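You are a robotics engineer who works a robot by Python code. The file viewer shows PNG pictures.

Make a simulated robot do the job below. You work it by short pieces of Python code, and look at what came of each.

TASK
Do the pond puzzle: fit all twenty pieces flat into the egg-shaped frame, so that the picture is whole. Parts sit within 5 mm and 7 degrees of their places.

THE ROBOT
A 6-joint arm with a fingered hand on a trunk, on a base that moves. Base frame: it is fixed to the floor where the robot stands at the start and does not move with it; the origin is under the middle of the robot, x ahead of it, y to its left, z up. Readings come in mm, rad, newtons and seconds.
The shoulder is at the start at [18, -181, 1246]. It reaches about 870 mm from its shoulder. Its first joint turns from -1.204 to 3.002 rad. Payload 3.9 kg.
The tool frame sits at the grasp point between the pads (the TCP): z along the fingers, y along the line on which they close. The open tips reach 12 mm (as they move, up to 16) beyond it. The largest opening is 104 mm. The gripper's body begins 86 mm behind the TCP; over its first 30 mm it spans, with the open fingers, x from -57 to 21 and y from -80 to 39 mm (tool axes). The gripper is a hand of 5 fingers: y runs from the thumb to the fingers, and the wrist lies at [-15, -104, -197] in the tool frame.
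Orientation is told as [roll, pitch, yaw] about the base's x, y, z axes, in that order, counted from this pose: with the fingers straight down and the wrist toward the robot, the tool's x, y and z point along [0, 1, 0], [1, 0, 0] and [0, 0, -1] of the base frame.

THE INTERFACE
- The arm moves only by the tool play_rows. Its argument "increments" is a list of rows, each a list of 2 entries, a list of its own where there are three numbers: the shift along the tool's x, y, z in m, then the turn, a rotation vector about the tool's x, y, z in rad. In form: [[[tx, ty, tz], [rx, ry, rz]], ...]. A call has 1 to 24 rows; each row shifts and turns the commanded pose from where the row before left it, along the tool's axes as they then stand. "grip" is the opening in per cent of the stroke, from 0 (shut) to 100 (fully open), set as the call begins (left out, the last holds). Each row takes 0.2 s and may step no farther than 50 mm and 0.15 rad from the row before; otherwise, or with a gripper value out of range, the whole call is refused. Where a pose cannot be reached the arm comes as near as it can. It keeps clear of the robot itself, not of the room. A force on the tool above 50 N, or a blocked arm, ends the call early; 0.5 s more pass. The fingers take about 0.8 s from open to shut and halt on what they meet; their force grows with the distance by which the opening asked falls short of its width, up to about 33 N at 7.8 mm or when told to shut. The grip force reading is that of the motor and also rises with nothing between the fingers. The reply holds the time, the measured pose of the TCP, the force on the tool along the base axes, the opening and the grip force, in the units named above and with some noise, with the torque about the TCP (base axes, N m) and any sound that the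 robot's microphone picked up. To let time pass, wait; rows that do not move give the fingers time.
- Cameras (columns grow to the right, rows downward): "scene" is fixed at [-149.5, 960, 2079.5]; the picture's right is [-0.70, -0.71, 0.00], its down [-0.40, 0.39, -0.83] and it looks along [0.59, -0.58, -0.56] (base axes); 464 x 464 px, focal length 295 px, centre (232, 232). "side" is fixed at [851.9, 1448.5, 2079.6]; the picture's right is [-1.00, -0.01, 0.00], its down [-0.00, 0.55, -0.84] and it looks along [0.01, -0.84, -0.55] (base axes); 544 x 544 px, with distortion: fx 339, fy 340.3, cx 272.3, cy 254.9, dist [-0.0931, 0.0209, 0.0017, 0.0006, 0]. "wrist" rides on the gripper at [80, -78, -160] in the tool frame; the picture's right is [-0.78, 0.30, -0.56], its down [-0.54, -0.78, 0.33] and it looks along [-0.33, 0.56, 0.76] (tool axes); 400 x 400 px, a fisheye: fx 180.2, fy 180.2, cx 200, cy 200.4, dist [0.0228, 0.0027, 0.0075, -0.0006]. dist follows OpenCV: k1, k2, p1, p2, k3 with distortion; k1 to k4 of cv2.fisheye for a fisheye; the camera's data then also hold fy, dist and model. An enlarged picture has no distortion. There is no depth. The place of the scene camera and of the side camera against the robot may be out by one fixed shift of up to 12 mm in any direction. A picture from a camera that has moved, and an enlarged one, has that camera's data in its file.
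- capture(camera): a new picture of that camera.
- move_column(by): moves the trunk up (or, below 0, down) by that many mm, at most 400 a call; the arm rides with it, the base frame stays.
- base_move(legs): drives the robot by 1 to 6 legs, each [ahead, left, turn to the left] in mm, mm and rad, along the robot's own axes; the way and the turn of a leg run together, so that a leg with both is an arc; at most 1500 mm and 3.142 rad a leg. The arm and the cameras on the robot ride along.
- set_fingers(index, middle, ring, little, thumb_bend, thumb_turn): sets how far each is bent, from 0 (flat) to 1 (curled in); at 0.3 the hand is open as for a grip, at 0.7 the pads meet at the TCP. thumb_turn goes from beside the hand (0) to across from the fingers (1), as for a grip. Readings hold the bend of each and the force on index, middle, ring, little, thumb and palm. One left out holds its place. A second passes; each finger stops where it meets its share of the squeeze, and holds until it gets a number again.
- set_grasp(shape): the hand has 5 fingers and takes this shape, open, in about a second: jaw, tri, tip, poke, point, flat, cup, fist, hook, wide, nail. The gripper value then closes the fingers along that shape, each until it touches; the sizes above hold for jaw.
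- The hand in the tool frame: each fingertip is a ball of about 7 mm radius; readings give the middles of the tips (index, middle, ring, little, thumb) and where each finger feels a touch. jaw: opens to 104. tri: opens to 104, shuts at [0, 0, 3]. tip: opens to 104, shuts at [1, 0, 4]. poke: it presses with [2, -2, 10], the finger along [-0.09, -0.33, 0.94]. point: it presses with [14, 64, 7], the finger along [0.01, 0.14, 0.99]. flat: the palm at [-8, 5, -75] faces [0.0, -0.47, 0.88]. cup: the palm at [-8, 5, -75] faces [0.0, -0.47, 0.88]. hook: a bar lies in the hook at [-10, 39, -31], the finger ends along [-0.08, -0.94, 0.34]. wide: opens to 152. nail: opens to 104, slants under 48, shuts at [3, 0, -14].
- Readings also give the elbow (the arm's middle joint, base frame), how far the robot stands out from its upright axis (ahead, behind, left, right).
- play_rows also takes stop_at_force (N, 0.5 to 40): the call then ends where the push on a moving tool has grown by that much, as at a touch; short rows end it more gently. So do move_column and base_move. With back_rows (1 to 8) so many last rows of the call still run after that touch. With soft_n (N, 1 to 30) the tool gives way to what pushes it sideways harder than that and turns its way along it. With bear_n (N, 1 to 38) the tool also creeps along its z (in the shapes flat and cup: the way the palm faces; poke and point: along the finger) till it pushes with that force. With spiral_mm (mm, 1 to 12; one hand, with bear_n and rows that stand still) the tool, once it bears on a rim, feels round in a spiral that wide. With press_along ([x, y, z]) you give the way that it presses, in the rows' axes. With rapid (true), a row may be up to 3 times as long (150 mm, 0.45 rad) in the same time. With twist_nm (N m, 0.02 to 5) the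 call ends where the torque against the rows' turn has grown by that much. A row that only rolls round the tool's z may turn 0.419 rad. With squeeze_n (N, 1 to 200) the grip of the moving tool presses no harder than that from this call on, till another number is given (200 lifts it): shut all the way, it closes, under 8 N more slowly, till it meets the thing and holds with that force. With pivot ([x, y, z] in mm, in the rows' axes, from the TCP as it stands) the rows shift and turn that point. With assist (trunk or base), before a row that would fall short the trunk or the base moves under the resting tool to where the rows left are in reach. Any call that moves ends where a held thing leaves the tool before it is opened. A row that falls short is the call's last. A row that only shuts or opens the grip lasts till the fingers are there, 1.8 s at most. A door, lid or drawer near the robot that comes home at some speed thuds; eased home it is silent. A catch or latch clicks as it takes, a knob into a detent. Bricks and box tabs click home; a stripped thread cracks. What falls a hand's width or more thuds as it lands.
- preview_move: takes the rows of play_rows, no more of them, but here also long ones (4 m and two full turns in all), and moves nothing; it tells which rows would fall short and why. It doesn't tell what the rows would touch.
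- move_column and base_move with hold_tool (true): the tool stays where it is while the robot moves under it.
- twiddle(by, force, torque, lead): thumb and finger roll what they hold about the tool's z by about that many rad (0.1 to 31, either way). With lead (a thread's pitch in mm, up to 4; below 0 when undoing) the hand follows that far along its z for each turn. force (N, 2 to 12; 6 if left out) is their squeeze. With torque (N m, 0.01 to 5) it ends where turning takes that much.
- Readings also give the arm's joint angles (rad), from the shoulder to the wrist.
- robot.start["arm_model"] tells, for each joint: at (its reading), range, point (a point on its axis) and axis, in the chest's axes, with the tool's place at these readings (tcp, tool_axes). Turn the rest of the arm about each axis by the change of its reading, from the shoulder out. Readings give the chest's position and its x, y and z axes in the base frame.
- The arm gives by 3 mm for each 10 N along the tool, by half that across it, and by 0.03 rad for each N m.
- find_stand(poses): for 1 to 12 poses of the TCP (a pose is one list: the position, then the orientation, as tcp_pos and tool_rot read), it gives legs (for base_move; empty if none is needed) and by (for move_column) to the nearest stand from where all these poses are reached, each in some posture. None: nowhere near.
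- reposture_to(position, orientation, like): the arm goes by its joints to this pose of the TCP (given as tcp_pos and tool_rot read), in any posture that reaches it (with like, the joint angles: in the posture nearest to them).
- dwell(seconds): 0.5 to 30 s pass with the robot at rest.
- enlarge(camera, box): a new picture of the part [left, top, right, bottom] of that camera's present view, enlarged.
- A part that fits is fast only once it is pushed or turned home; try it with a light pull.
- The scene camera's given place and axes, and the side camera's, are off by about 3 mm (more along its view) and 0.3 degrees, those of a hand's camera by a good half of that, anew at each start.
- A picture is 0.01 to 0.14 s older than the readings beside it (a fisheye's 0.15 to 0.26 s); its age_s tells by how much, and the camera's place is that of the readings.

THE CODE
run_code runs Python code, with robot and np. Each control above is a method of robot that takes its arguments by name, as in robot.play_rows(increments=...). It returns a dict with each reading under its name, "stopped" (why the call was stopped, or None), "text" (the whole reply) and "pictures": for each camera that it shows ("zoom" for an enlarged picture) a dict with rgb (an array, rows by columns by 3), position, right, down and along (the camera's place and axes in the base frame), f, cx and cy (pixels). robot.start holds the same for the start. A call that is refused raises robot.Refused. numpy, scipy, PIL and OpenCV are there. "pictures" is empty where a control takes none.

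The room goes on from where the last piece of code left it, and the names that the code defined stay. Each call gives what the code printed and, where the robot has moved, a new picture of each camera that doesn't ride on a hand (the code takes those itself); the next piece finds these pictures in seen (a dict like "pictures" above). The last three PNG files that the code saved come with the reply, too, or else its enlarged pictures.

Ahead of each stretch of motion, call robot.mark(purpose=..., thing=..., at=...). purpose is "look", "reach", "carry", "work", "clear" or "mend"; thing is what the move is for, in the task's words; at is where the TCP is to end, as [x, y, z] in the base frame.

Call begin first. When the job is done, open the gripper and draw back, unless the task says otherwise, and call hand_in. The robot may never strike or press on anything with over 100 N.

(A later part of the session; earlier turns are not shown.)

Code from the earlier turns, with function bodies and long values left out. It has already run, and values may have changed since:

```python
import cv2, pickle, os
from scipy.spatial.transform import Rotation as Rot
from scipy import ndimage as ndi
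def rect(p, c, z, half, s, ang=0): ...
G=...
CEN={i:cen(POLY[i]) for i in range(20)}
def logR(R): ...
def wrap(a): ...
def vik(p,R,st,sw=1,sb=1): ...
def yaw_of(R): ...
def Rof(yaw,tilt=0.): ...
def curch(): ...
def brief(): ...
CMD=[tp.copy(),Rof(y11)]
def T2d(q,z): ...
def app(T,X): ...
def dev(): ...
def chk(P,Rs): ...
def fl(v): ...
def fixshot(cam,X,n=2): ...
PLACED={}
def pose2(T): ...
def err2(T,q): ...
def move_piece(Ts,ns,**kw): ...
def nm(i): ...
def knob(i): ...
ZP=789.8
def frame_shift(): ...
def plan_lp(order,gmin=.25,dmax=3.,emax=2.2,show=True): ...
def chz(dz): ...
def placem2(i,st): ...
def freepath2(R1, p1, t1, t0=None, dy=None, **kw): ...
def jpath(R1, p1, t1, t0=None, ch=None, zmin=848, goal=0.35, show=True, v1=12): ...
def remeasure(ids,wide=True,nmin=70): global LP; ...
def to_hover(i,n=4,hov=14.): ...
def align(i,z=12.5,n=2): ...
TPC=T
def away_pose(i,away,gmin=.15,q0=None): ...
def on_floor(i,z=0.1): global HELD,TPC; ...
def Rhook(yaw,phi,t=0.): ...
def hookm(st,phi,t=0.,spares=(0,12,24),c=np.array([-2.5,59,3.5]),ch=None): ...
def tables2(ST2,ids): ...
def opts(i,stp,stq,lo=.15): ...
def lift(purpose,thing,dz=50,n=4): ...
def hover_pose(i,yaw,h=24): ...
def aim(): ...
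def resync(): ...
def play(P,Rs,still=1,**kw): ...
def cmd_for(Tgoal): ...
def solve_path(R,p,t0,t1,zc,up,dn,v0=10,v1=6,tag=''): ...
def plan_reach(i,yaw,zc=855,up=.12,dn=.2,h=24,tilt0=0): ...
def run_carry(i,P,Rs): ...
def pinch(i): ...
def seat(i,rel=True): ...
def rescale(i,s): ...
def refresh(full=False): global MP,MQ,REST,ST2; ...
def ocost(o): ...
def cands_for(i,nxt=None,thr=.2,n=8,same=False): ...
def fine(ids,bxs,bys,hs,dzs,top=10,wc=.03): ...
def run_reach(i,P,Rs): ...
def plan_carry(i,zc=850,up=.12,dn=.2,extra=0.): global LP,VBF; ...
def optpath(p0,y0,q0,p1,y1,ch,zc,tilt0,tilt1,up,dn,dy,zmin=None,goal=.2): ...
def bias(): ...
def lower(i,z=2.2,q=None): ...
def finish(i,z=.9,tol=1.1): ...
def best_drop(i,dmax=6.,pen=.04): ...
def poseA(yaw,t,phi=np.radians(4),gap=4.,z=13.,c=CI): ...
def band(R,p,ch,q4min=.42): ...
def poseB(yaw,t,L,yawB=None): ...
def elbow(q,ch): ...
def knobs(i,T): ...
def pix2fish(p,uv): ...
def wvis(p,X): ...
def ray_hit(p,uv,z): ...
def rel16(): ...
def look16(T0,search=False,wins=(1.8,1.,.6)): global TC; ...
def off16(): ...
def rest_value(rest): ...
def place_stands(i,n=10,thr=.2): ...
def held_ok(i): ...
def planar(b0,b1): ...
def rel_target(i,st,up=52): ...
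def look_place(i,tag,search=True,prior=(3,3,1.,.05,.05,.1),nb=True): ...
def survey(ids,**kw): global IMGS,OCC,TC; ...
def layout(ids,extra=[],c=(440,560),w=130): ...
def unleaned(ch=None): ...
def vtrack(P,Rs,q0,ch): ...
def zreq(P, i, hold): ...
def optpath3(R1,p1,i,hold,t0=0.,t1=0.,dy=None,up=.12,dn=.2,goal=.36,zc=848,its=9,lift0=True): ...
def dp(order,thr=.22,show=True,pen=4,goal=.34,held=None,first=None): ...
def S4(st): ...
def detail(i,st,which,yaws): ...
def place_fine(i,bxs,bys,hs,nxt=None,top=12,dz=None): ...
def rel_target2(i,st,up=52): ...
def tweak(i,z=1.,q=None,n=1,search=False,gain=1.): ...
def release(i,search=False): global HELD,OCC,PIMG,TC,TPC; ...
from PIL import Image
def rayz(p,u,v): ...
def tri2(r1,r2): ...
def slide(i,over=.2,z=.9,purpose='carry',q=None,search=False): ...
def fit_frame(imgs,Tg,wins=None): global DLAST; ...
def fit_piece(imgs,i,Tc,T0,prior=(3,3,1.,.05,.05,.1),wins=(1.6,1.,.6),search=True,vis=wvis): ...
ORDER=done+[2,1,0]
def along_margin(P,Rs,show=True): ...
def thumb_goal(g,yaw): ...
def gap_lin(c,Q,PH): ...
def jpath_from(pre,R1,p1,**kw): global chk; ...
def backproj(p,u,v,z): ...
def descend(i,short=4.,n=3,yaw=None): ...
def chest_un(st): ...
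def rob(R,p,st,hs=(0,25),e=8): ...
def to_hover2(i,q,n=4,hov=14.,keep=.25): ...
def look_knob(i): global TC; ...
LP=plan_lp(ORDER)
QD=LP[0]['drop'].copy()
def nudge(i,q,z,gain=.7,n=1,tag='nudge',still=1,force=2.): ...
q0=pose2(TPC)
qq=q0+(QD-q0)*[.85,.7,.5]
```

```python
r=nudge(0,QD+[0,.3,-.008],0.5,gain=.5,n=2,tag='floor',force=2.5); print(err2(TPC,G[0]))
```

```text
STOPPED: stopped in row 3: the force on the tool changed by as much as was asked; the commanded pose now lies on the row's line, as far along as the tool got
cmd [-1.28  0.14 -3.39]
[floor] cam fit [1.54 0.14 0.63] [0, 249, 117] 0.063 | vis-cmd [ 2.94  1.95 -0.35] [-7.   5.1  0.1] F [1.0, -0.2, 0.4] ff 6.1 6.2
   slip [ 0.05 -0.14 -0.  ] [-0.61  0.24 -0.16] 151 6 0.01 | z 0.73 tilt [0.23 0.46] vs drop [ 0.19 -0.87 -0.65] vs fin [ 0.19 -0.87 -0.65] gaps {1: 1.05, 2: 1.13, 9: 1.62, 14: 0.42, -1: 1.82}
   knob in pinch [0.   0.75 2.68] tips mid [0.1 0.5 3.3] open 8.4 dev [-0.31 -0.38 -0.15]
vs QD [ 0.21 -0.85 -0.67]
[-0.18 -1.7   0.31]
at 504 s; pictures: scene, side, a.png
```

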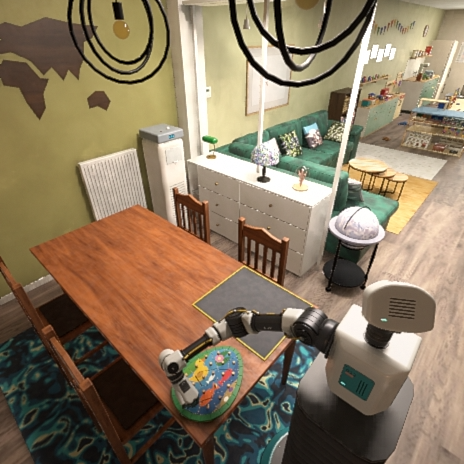

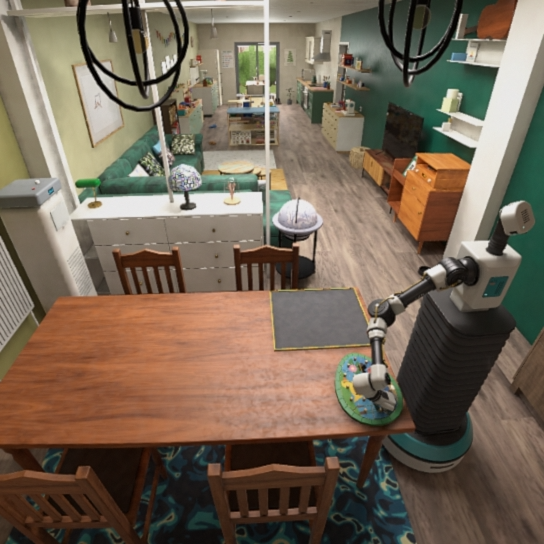

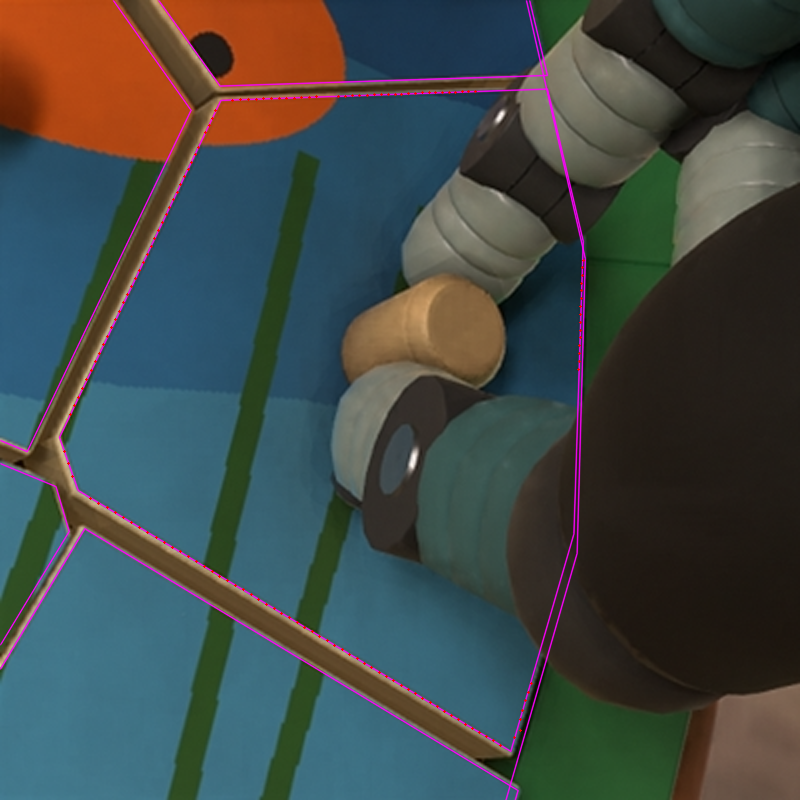

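```python
release(0)
for j in sorted(PLACED): print(j,((PLACED[j]-G[j])*[1,1,57.3]).round(1),np.linalg.norm((PLACED[j]-G[j])[:2]).round(1),end=' | ')
print()
for dz,dx,dy in ((120,0,0),(120,20,-60),(140,40,-100),(150,0,-120),(100,60,-60)):
    p=CMD[0]+[dx,dy,dz]; print(dz,dx,dy,vik(p,CMD[1],curch()))
```

```text
[open] cam fit [1.33 0.14 0.46] [0, 304, 126] 0.065 | vis-cmd [ 2.84  1.93 -0.59] [-7.   4.1 -0.5] F [-0.5, -0.5, -0.3] ff 0.0 0.0
   neighbours moved  9:[-0.19 -0.01 -0.03](192,0.09) 2:[-0.22  0.13 -0.  ](186,0.03) 1:[-0.14 -0.07 -0.03](155,0.06)
   slip [-0.31  0.2   0.41] [-0.42  0.66  0.01] 117 6 0.009 | z 0.18 tilt [0.6  0.43] vs drop [-0.12 -0.63 -0.74] vs fin [-0.12 -0.63 -0.74] gaps {1: 1.01, 2: 1.18, 9: 1.82, 14: 0.82, -1: 1.44}
placed 0 vs nominal [-0.71 -1.46  0.4 ] {1: 0.94, 2: 1.3, 9: 1.91, 14: 0.96, -1: 1.33}
0 [-0.7 -1.5  0.4] 1.6 | 1 [-0.8 -1.1  0.5] 1.3 | 2 [ 2.1 -1.7 -0.3] 2.7 | 3 [ 1.3 -1.7 -0.3] 2.2 | 4 [ 0.4 -1.1 -0. ] 1.2 | 5 [ 0.9 -2.5  0.3] 2.6 | 6 [-0.5 -0.4  0.4] 0.6 | 7 [-0.4 -1.1 -0.5] 1.2 | 8 [-0.  -0.2  0.2] 0.2 | 9 [ 0.6  0.4 -0.2] 0.7 | 10 [-0.4 -0.5 -0.8] 0.7 | 11 [-0.4 -0.4 -0.6] 0.5 | 12 [-0.3  0.5 -0. ] 0.6 | 13 [-0.1 -0.7 -0.6] 0.7 | 14 [ 2.   1.1 -0.1] 2.3 | 15 [ 0.1 -1.   0.1] 1.0 | 16 [-0.2 -1.2  0.3] 1.2 | 17 [-0.2 -0.2 -0.1] 0.2 | 18 [-0.1 -1.6 -0.8] 1.6 | 19 [ 0.8 -1.3 -0.4] 1.6 | 
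120 0 0 (array([-0.26,  1.5 ,  0.  ,  1.5 ,  2.19, -1.35, -1.74]), array([0.66, 0.24, 2.44, 3.82, 9.  ]))
120 20 -60 (array([-0.53,  1.68,  0.  ,  1.49,  2.46, -1.14, -1.98]), array([ 0.41,  0.05,  2.65,  4.3 , -1.17]))
140 40 -100 (array([-0.82,  1.9 ,  0.  ,  1.3 ,  2.82, -1.19, -2.26]), array([ 0.04, -0.22,  2.74,  4.63, -1.25]))
150 0 -120 (array([-0.85,  1.95,  0.  ,  1.35,  2.88, -1.22, -2.24]), array([-0.02, -0.28,  2.76,  4.7 , -1.32]))
100 60 -60 (array([-0.66,  1.7 ,  0.  ,  1.31,  2.58, -1.21, -2.17]), array([ 0.29,  0.02,  2.64,  4.29, -1.09]))
at 505 s; pictures: scene, side, a.png
```

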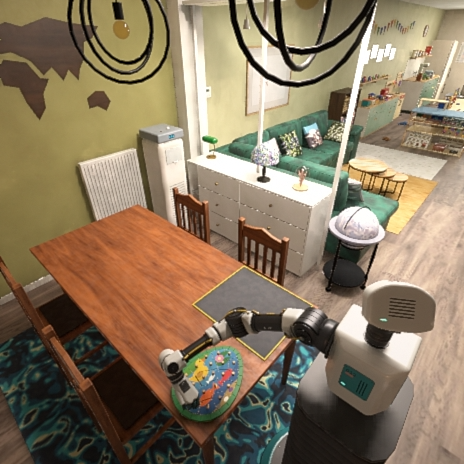

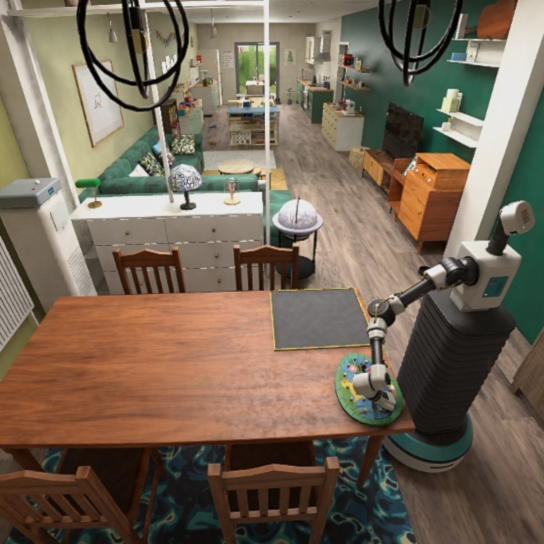

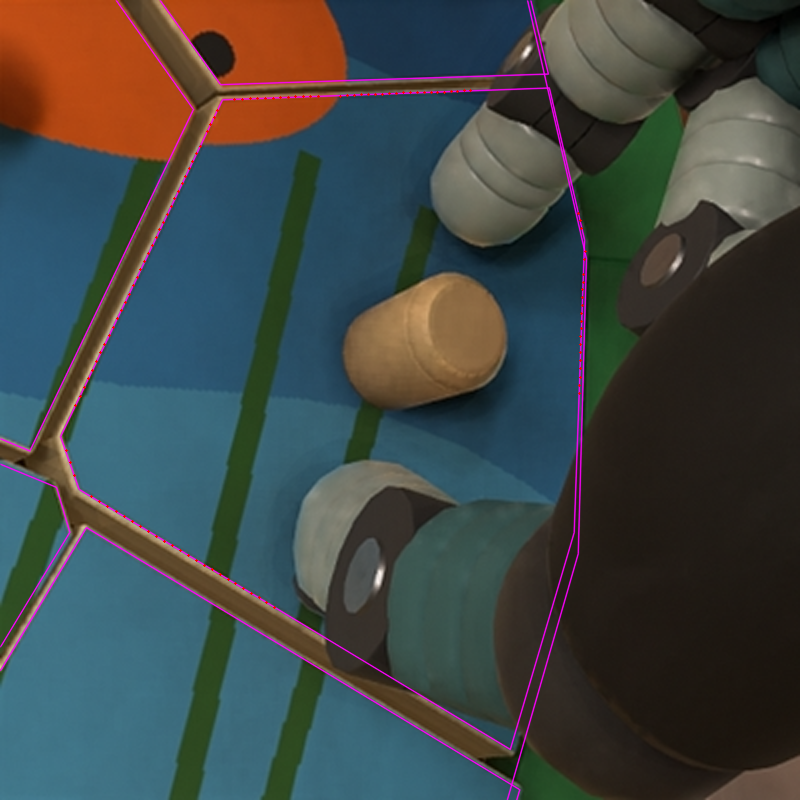

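```python
y0=yaw_of(CMD[1])
for d,dyaw in (((0,40,130),0),((-20,50,140),0),((-40,60,150),0),((-60,60,150),0),((-80,40,150),0),((-60,60,150),.2),((-60,60,150),-.2)):
    p=CMD[0]+d; print(d,dyaw,*[x.round(2) for x in vik(p,Rof(y0+dyaw,0),curch())])
```

```text
(0, 40, 130) 0 [ 0.15  1.2   0.    1.41  1.83 -1.67 -1.59] [0.34 0.56 2.01 2.98 9.  ]
(-20, 50, 140) 0 [ 0.18  1.18  0.    1.47  1.81 -1.68 -1.51] [0.33 0.57 1.98 2.93 9.  ]
(-40, 60, 150) 0 [ 0.22  1.15  0.    1.52  1.79 -1.69 -1.44] [0.31 0.6  1.94 2.86 9.  ]
(-60, 60, 150) 0 [ 0.19  1.15  0.    1.59  1.79 -1.66 -1.38] [0.35 0.58 1.93 2.84 9.  ]
(-80, 40, 150) 0 [ 0.02  1.29  0.    1.73  1.92 -1.47 -1.36] [0.53 0.41 2.14 3.21 9.  ]
(-60, 60, 150) 0.2 [ 0.32  1.03  0.    1.53  1.69 -1.89 -1.53] [0.12 0.68 1.76 2.59 9.  ]
(-60, 60, 150) -0.2 [ 0.02  1.3   0.    1.66  1.91 -1.38 -1.26] [0.63 0.4  2.16 3.25 9.  ]
at 505 s; pictures: none, as the robot has not moved
```

```python
goal=CMD[0]+[-60,55,150]; R=Rof(y0-.03,0)
robot.mark(purpose='clear',thing='the pond puzzle',at=fl(goal))
P=CMD[0]+np.array([[0,0,12],[-1,1,36]]); Rs=np.array([CMD[1]]*2)
t=np.array([.22,.45,.68,.86,.96,1.])[:,None]; a=P[-1]; c=a+[-8,8,70]; P2=(1-t)**2*a+2*t*(1-t)*c+t*t*goal; w=logR(CMD[1].T@R); Rs2=np.array([CMD[1]@Rot.from_rotvec(w*x).as_matrix() for x in t[:,0]])
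txt=chk(np.r_[P,P2],np.r_[Rs,Rs2]).split('\n')[0]; print(txt)
if txt.startswith('every'):
    r=play(P,Rs,still=0); r=play(P2,Rs2,still=1,grip=100); brief()
    w=robot.capture(camera='wrist')['pictures']['wrist']; Image.fromarray(w['rgb']).resize((800,800),Image.BICUBIC).save('a.png')
```

```text
every row is in reach
t 507.7 tcp [349.9, 705.9, 953.6] rot [0.002, -0.007, 3.127] F [-0.4, -0.2, 0.3] open 97.3 gf 0.0 ff [0.1, 0.0, 0.1, 0.0, 0.1, 0.0] base [-62.0, 301.5, 1.662] q [0.122, 1.211, 0.0, 1.642, 1.857, -1.571, -1.356]
at 508 s; pictures: scene, side, a.png
```

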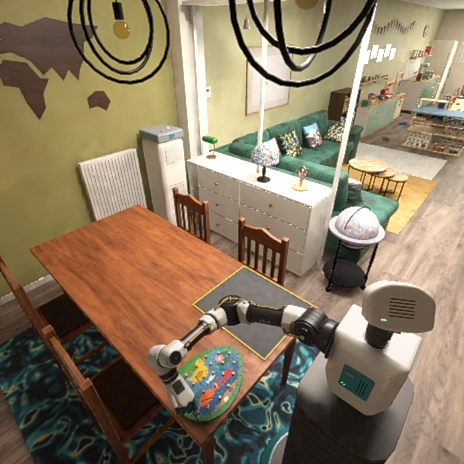

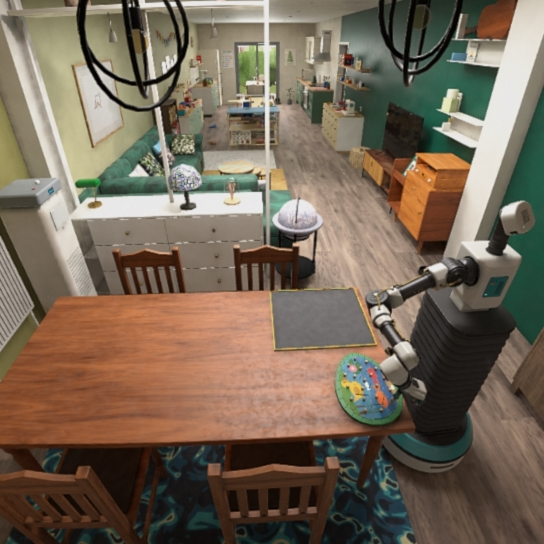

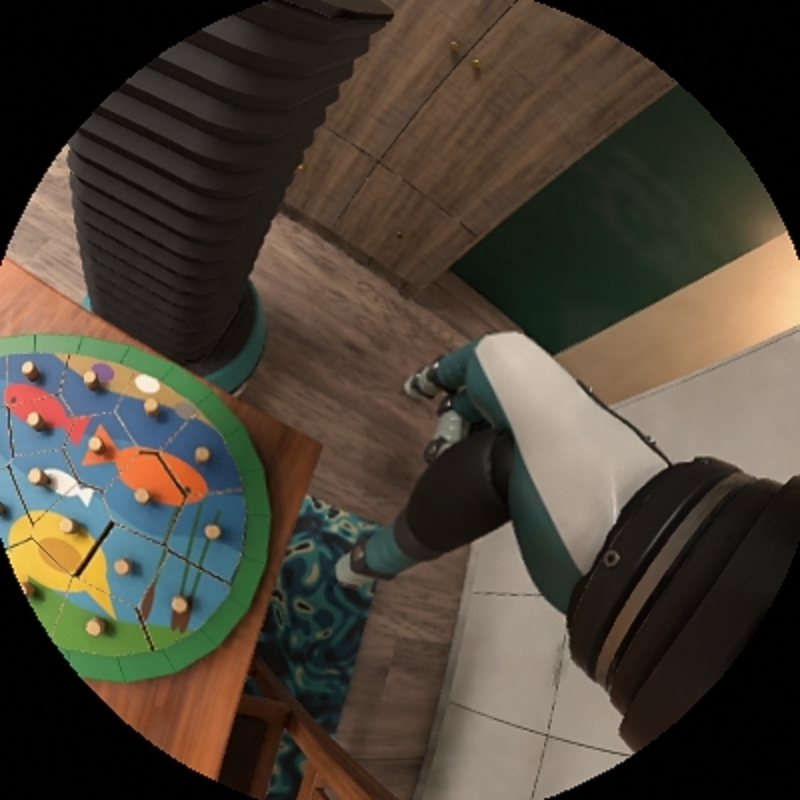

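```python
c=np.array([440.,520.,ZP]); ims=[]
for cam in ('side','scene'):
    acc=None
    for dx in (-90,0,90):
        for dy in (-130,0,130):
            p=fixshot(cam,c+[dx,dy,0],n=3); im=rect(p,c[:2],ZP,(160,210),2.4); q=dict(p); h,w=p['rgb'].shape[:2]
            wt=np.clip(np.minimum.outer(np.minimum(np.arange(h),h-1-np.arange(h)),np.minimum(np.arange(w),w-1-np.arange(w)))-4,0,60).astype(np.float32); q['rgb']=np.repeat(wt[...,None],3,2); wi=np.clip(rect(q,c[:2],ZP,(160,210),2.4),0,None)
            acc=(im*wi,wi) if acc is None else (acc[0]+im*wi,acc[1]+wi)
    ims.append(np.clip(acc[0]/np.maximum(acc[1],1e-3),0,255).astype(np.uint8))
Image.fromarray(ims[0]).save('a.png'); Image.fromarray(ims[1]).save('b.png'); frame_shift()
```

```text
frame shift [('side', array([-0.26,  0.1 , -0.12]), 383), ('scene', array([0.12, 0.22, 0.05]), 371)]
at 520 s; pictures: a.png, b.png
```

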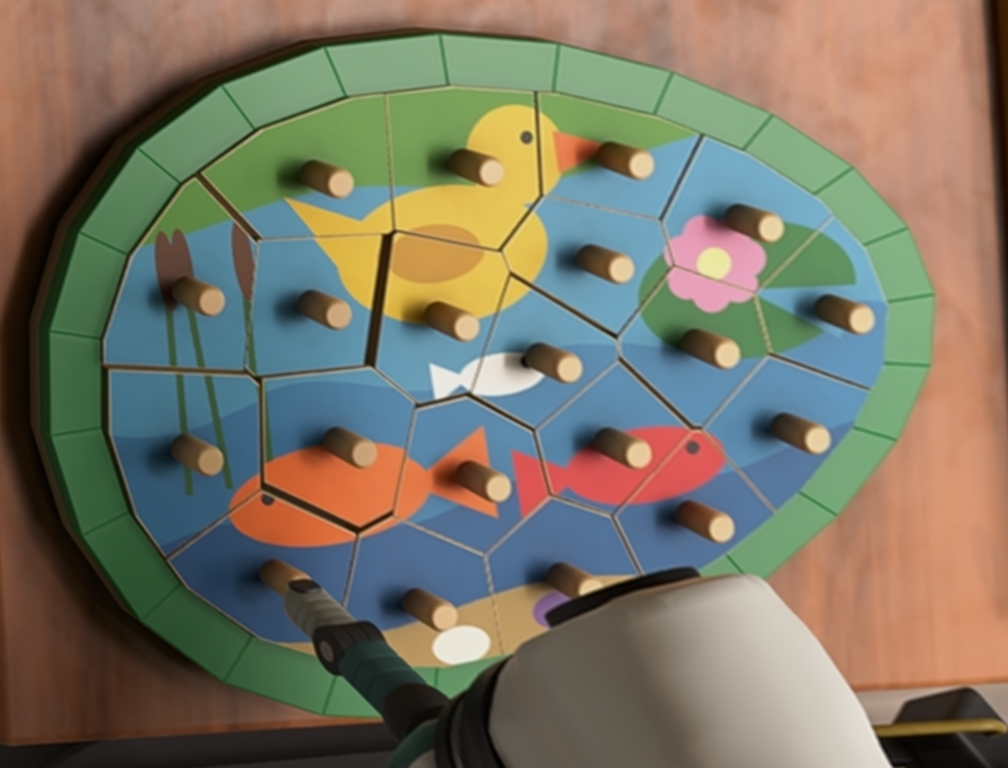

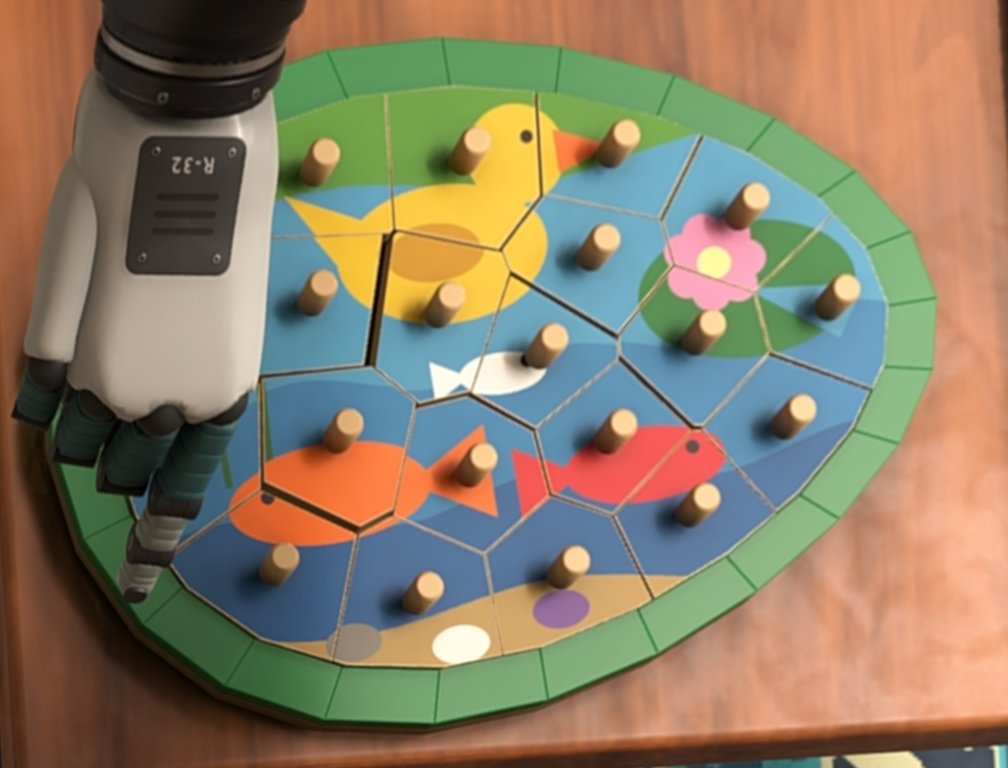

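```python
def top_xy(cam,j,zt):
    X=np.r_[knob(j)[:2],zt]; p=fixshot(cam,X,n=3); s=8; im=rect(p,X[:2],zt,12,s); r,g,b=im[...,0],im[...,1],im[...,2]
    lum=ndi.gaussian_filter((r+g+b)/3,2); yy,xx=np.mgrid[-7*s:7*s+1,-7*s:7*s+1]; rr=np.hypot(xx,yy)/s
    col=np.median(im[12*s-8:12*s+8,12*s-8:12*s+8].reshape(-1,3),0); M=np.exp(-np.sum((ndi.gaussian_filter(im,(2,2,0))-col)**2,2)/(2*22**2))
    K=(rr<4.6)/np.sum(rr<4.6)-((rr>5.4)&(rr<6.8))/np.sum((rr>5.4)&(rr<6.8))*.6
    C=cv2.filter2D(M.astype(np.float32),-1,K.astype(np.float32)); C[:6*s]=C[-6*s:]=-1; C[:,:6*s]=C[:,-6*s:]=-1; v,u=np.unravel_index(C.argmax(),C.shape)
    P=X+[-(v+.5-12*s)/s,-(u+.5-12*s)/s,0]; o=np.array(p['position'],float); d=P-o; return (o,d/np.linalg.norm(d)),P,col,C.max()
zt=ZP+17.5; out={}
for j in range(20):
    a=top_xy('side',j,zt); b=top_xy('scene',j,zt); nom=app(T2d(G[j],0),np.r_[CEN[j],0])[:2]
    good=[x[2][0]>170 and x[2][0]>x[2][2]+35 and x[3]>.45 for x in (a,b)]
    X=tri2(a[0],b[0]); print(j,good,'side',(a[1][:2]-nom).round(1),'scene',(b[1][:2]-nom).round(1),'| tri',np.r_[X[:2]-nom,X[2]-zt].round(1) if all(good) else '-')
```

```text
0 [np.False_, np.False_] side [-0.4 -1.4] scene [-2.9  0.9] | tri -
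1 [np.False_, np.True_] side [ 0.2 -1.4] scene [-1.2 -1.1] | tri -
2 [np.True_, np.True_] side [ 2.3 -2.1] scene [ 1.4 -2.2] | tri [ 1.9 -2.6 -1. ]
3 [np.True_, np.True_] side [ 1.3 -1.5] scene [ 0.8 -1.8] | tri [ 1.1 -1.9 -0.6]
4 [np.True_, np.True_] side [ 0.6 -0.8] scene [ 0.1 -1.3] | tri [ 0.5 -1.4 -0.8]
5 [np.True_, np.True_] side [ 0.9 -2.6] scene [ 0.2 -2.8] | tri [ 0.6 -3.2 -0.9]
6 [np.True_, np.True_] side [-0.5 -0.5] scene [-1.1 -0.7] | tri [-0.8 -1.  -0.8]
7 [np.True_, np.True_] side [-0.3 -0.4] scene [-0.8 -0.9] | tri [-0.5 -1.1 -0.7]
8 [np.False_, np.True_] side [5.9 5.7] scene [-0.4 -0.3] | tri -
9 [np.True_, np.False_] side [0.6 0.5] scene [ 2.6 -2.2] | tri -
10 [np.True_, np.True_] side [-0.6  0. ] scene [-1.1 -0.6] | tri [-0.8 -0.8 -0.8]
11 [np.True_, np.True_] side [-0.1  0.2] scene [-0.6 -0.2] | tri [-0.3 -0.4 -0.7]
12 [np.True_, np.True_] side [0.1 0.7] scene [-0.5  0.4] | tri [-0.2  0.  -0.8]
13 [np.True_, np.True_] side [ 0.3 -0.4] scene [-0.3 -0.9] | tri [ 0.1 -1.2 -0.9]
14 [np.True_, np.True_] side [2.  1.3] scene [1.5 0.9] | tri [ 1.8  0.7 -0.7]
15 [np.True_, np.True_] side [ 0.3 -1.1] scene [-0.3 -1.2] | tri [ 0.1 -1.5 -0.7]
16 [np.True_, np.True_] side [ 0.3 -1.2] scene [-0.3 -1.1] | tri [-0.  -1.5 -0.6]
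17 [np.True_, np.True_] side [0.1 0.3] scene [-0.4 -0.4] | tri [-0.1 -0.5 -0.8]
18 [np.True_, np.True_] side [-0.1 -1.8] scene [-0.8 -1.9] | tri [-0.4 -2.2 -0.7]
19 [np.True_, np.True_] side [ 1.1 -1.3] scene [ 0.4 -1.6] | tri [ 0.9 -2.  -1. ]
at 533 s; pictures: 3332_zoom.png, 3333_zoom.png, 3334_zoom.png
```

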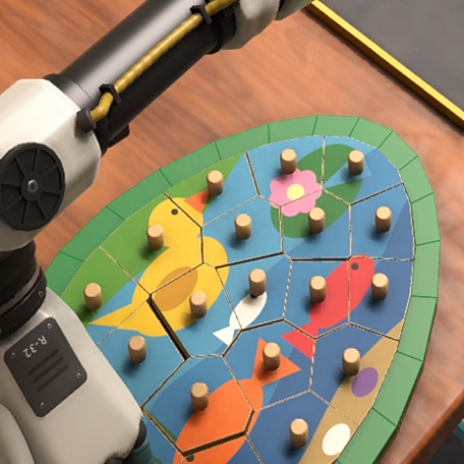

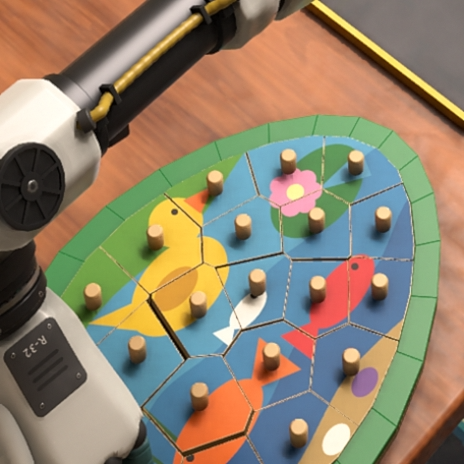

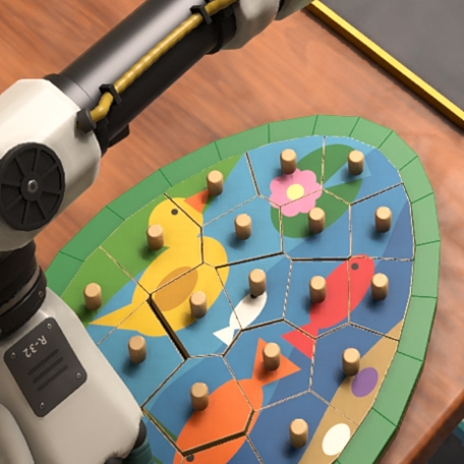

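Request:
hand_in()

```text
Handed in.
```

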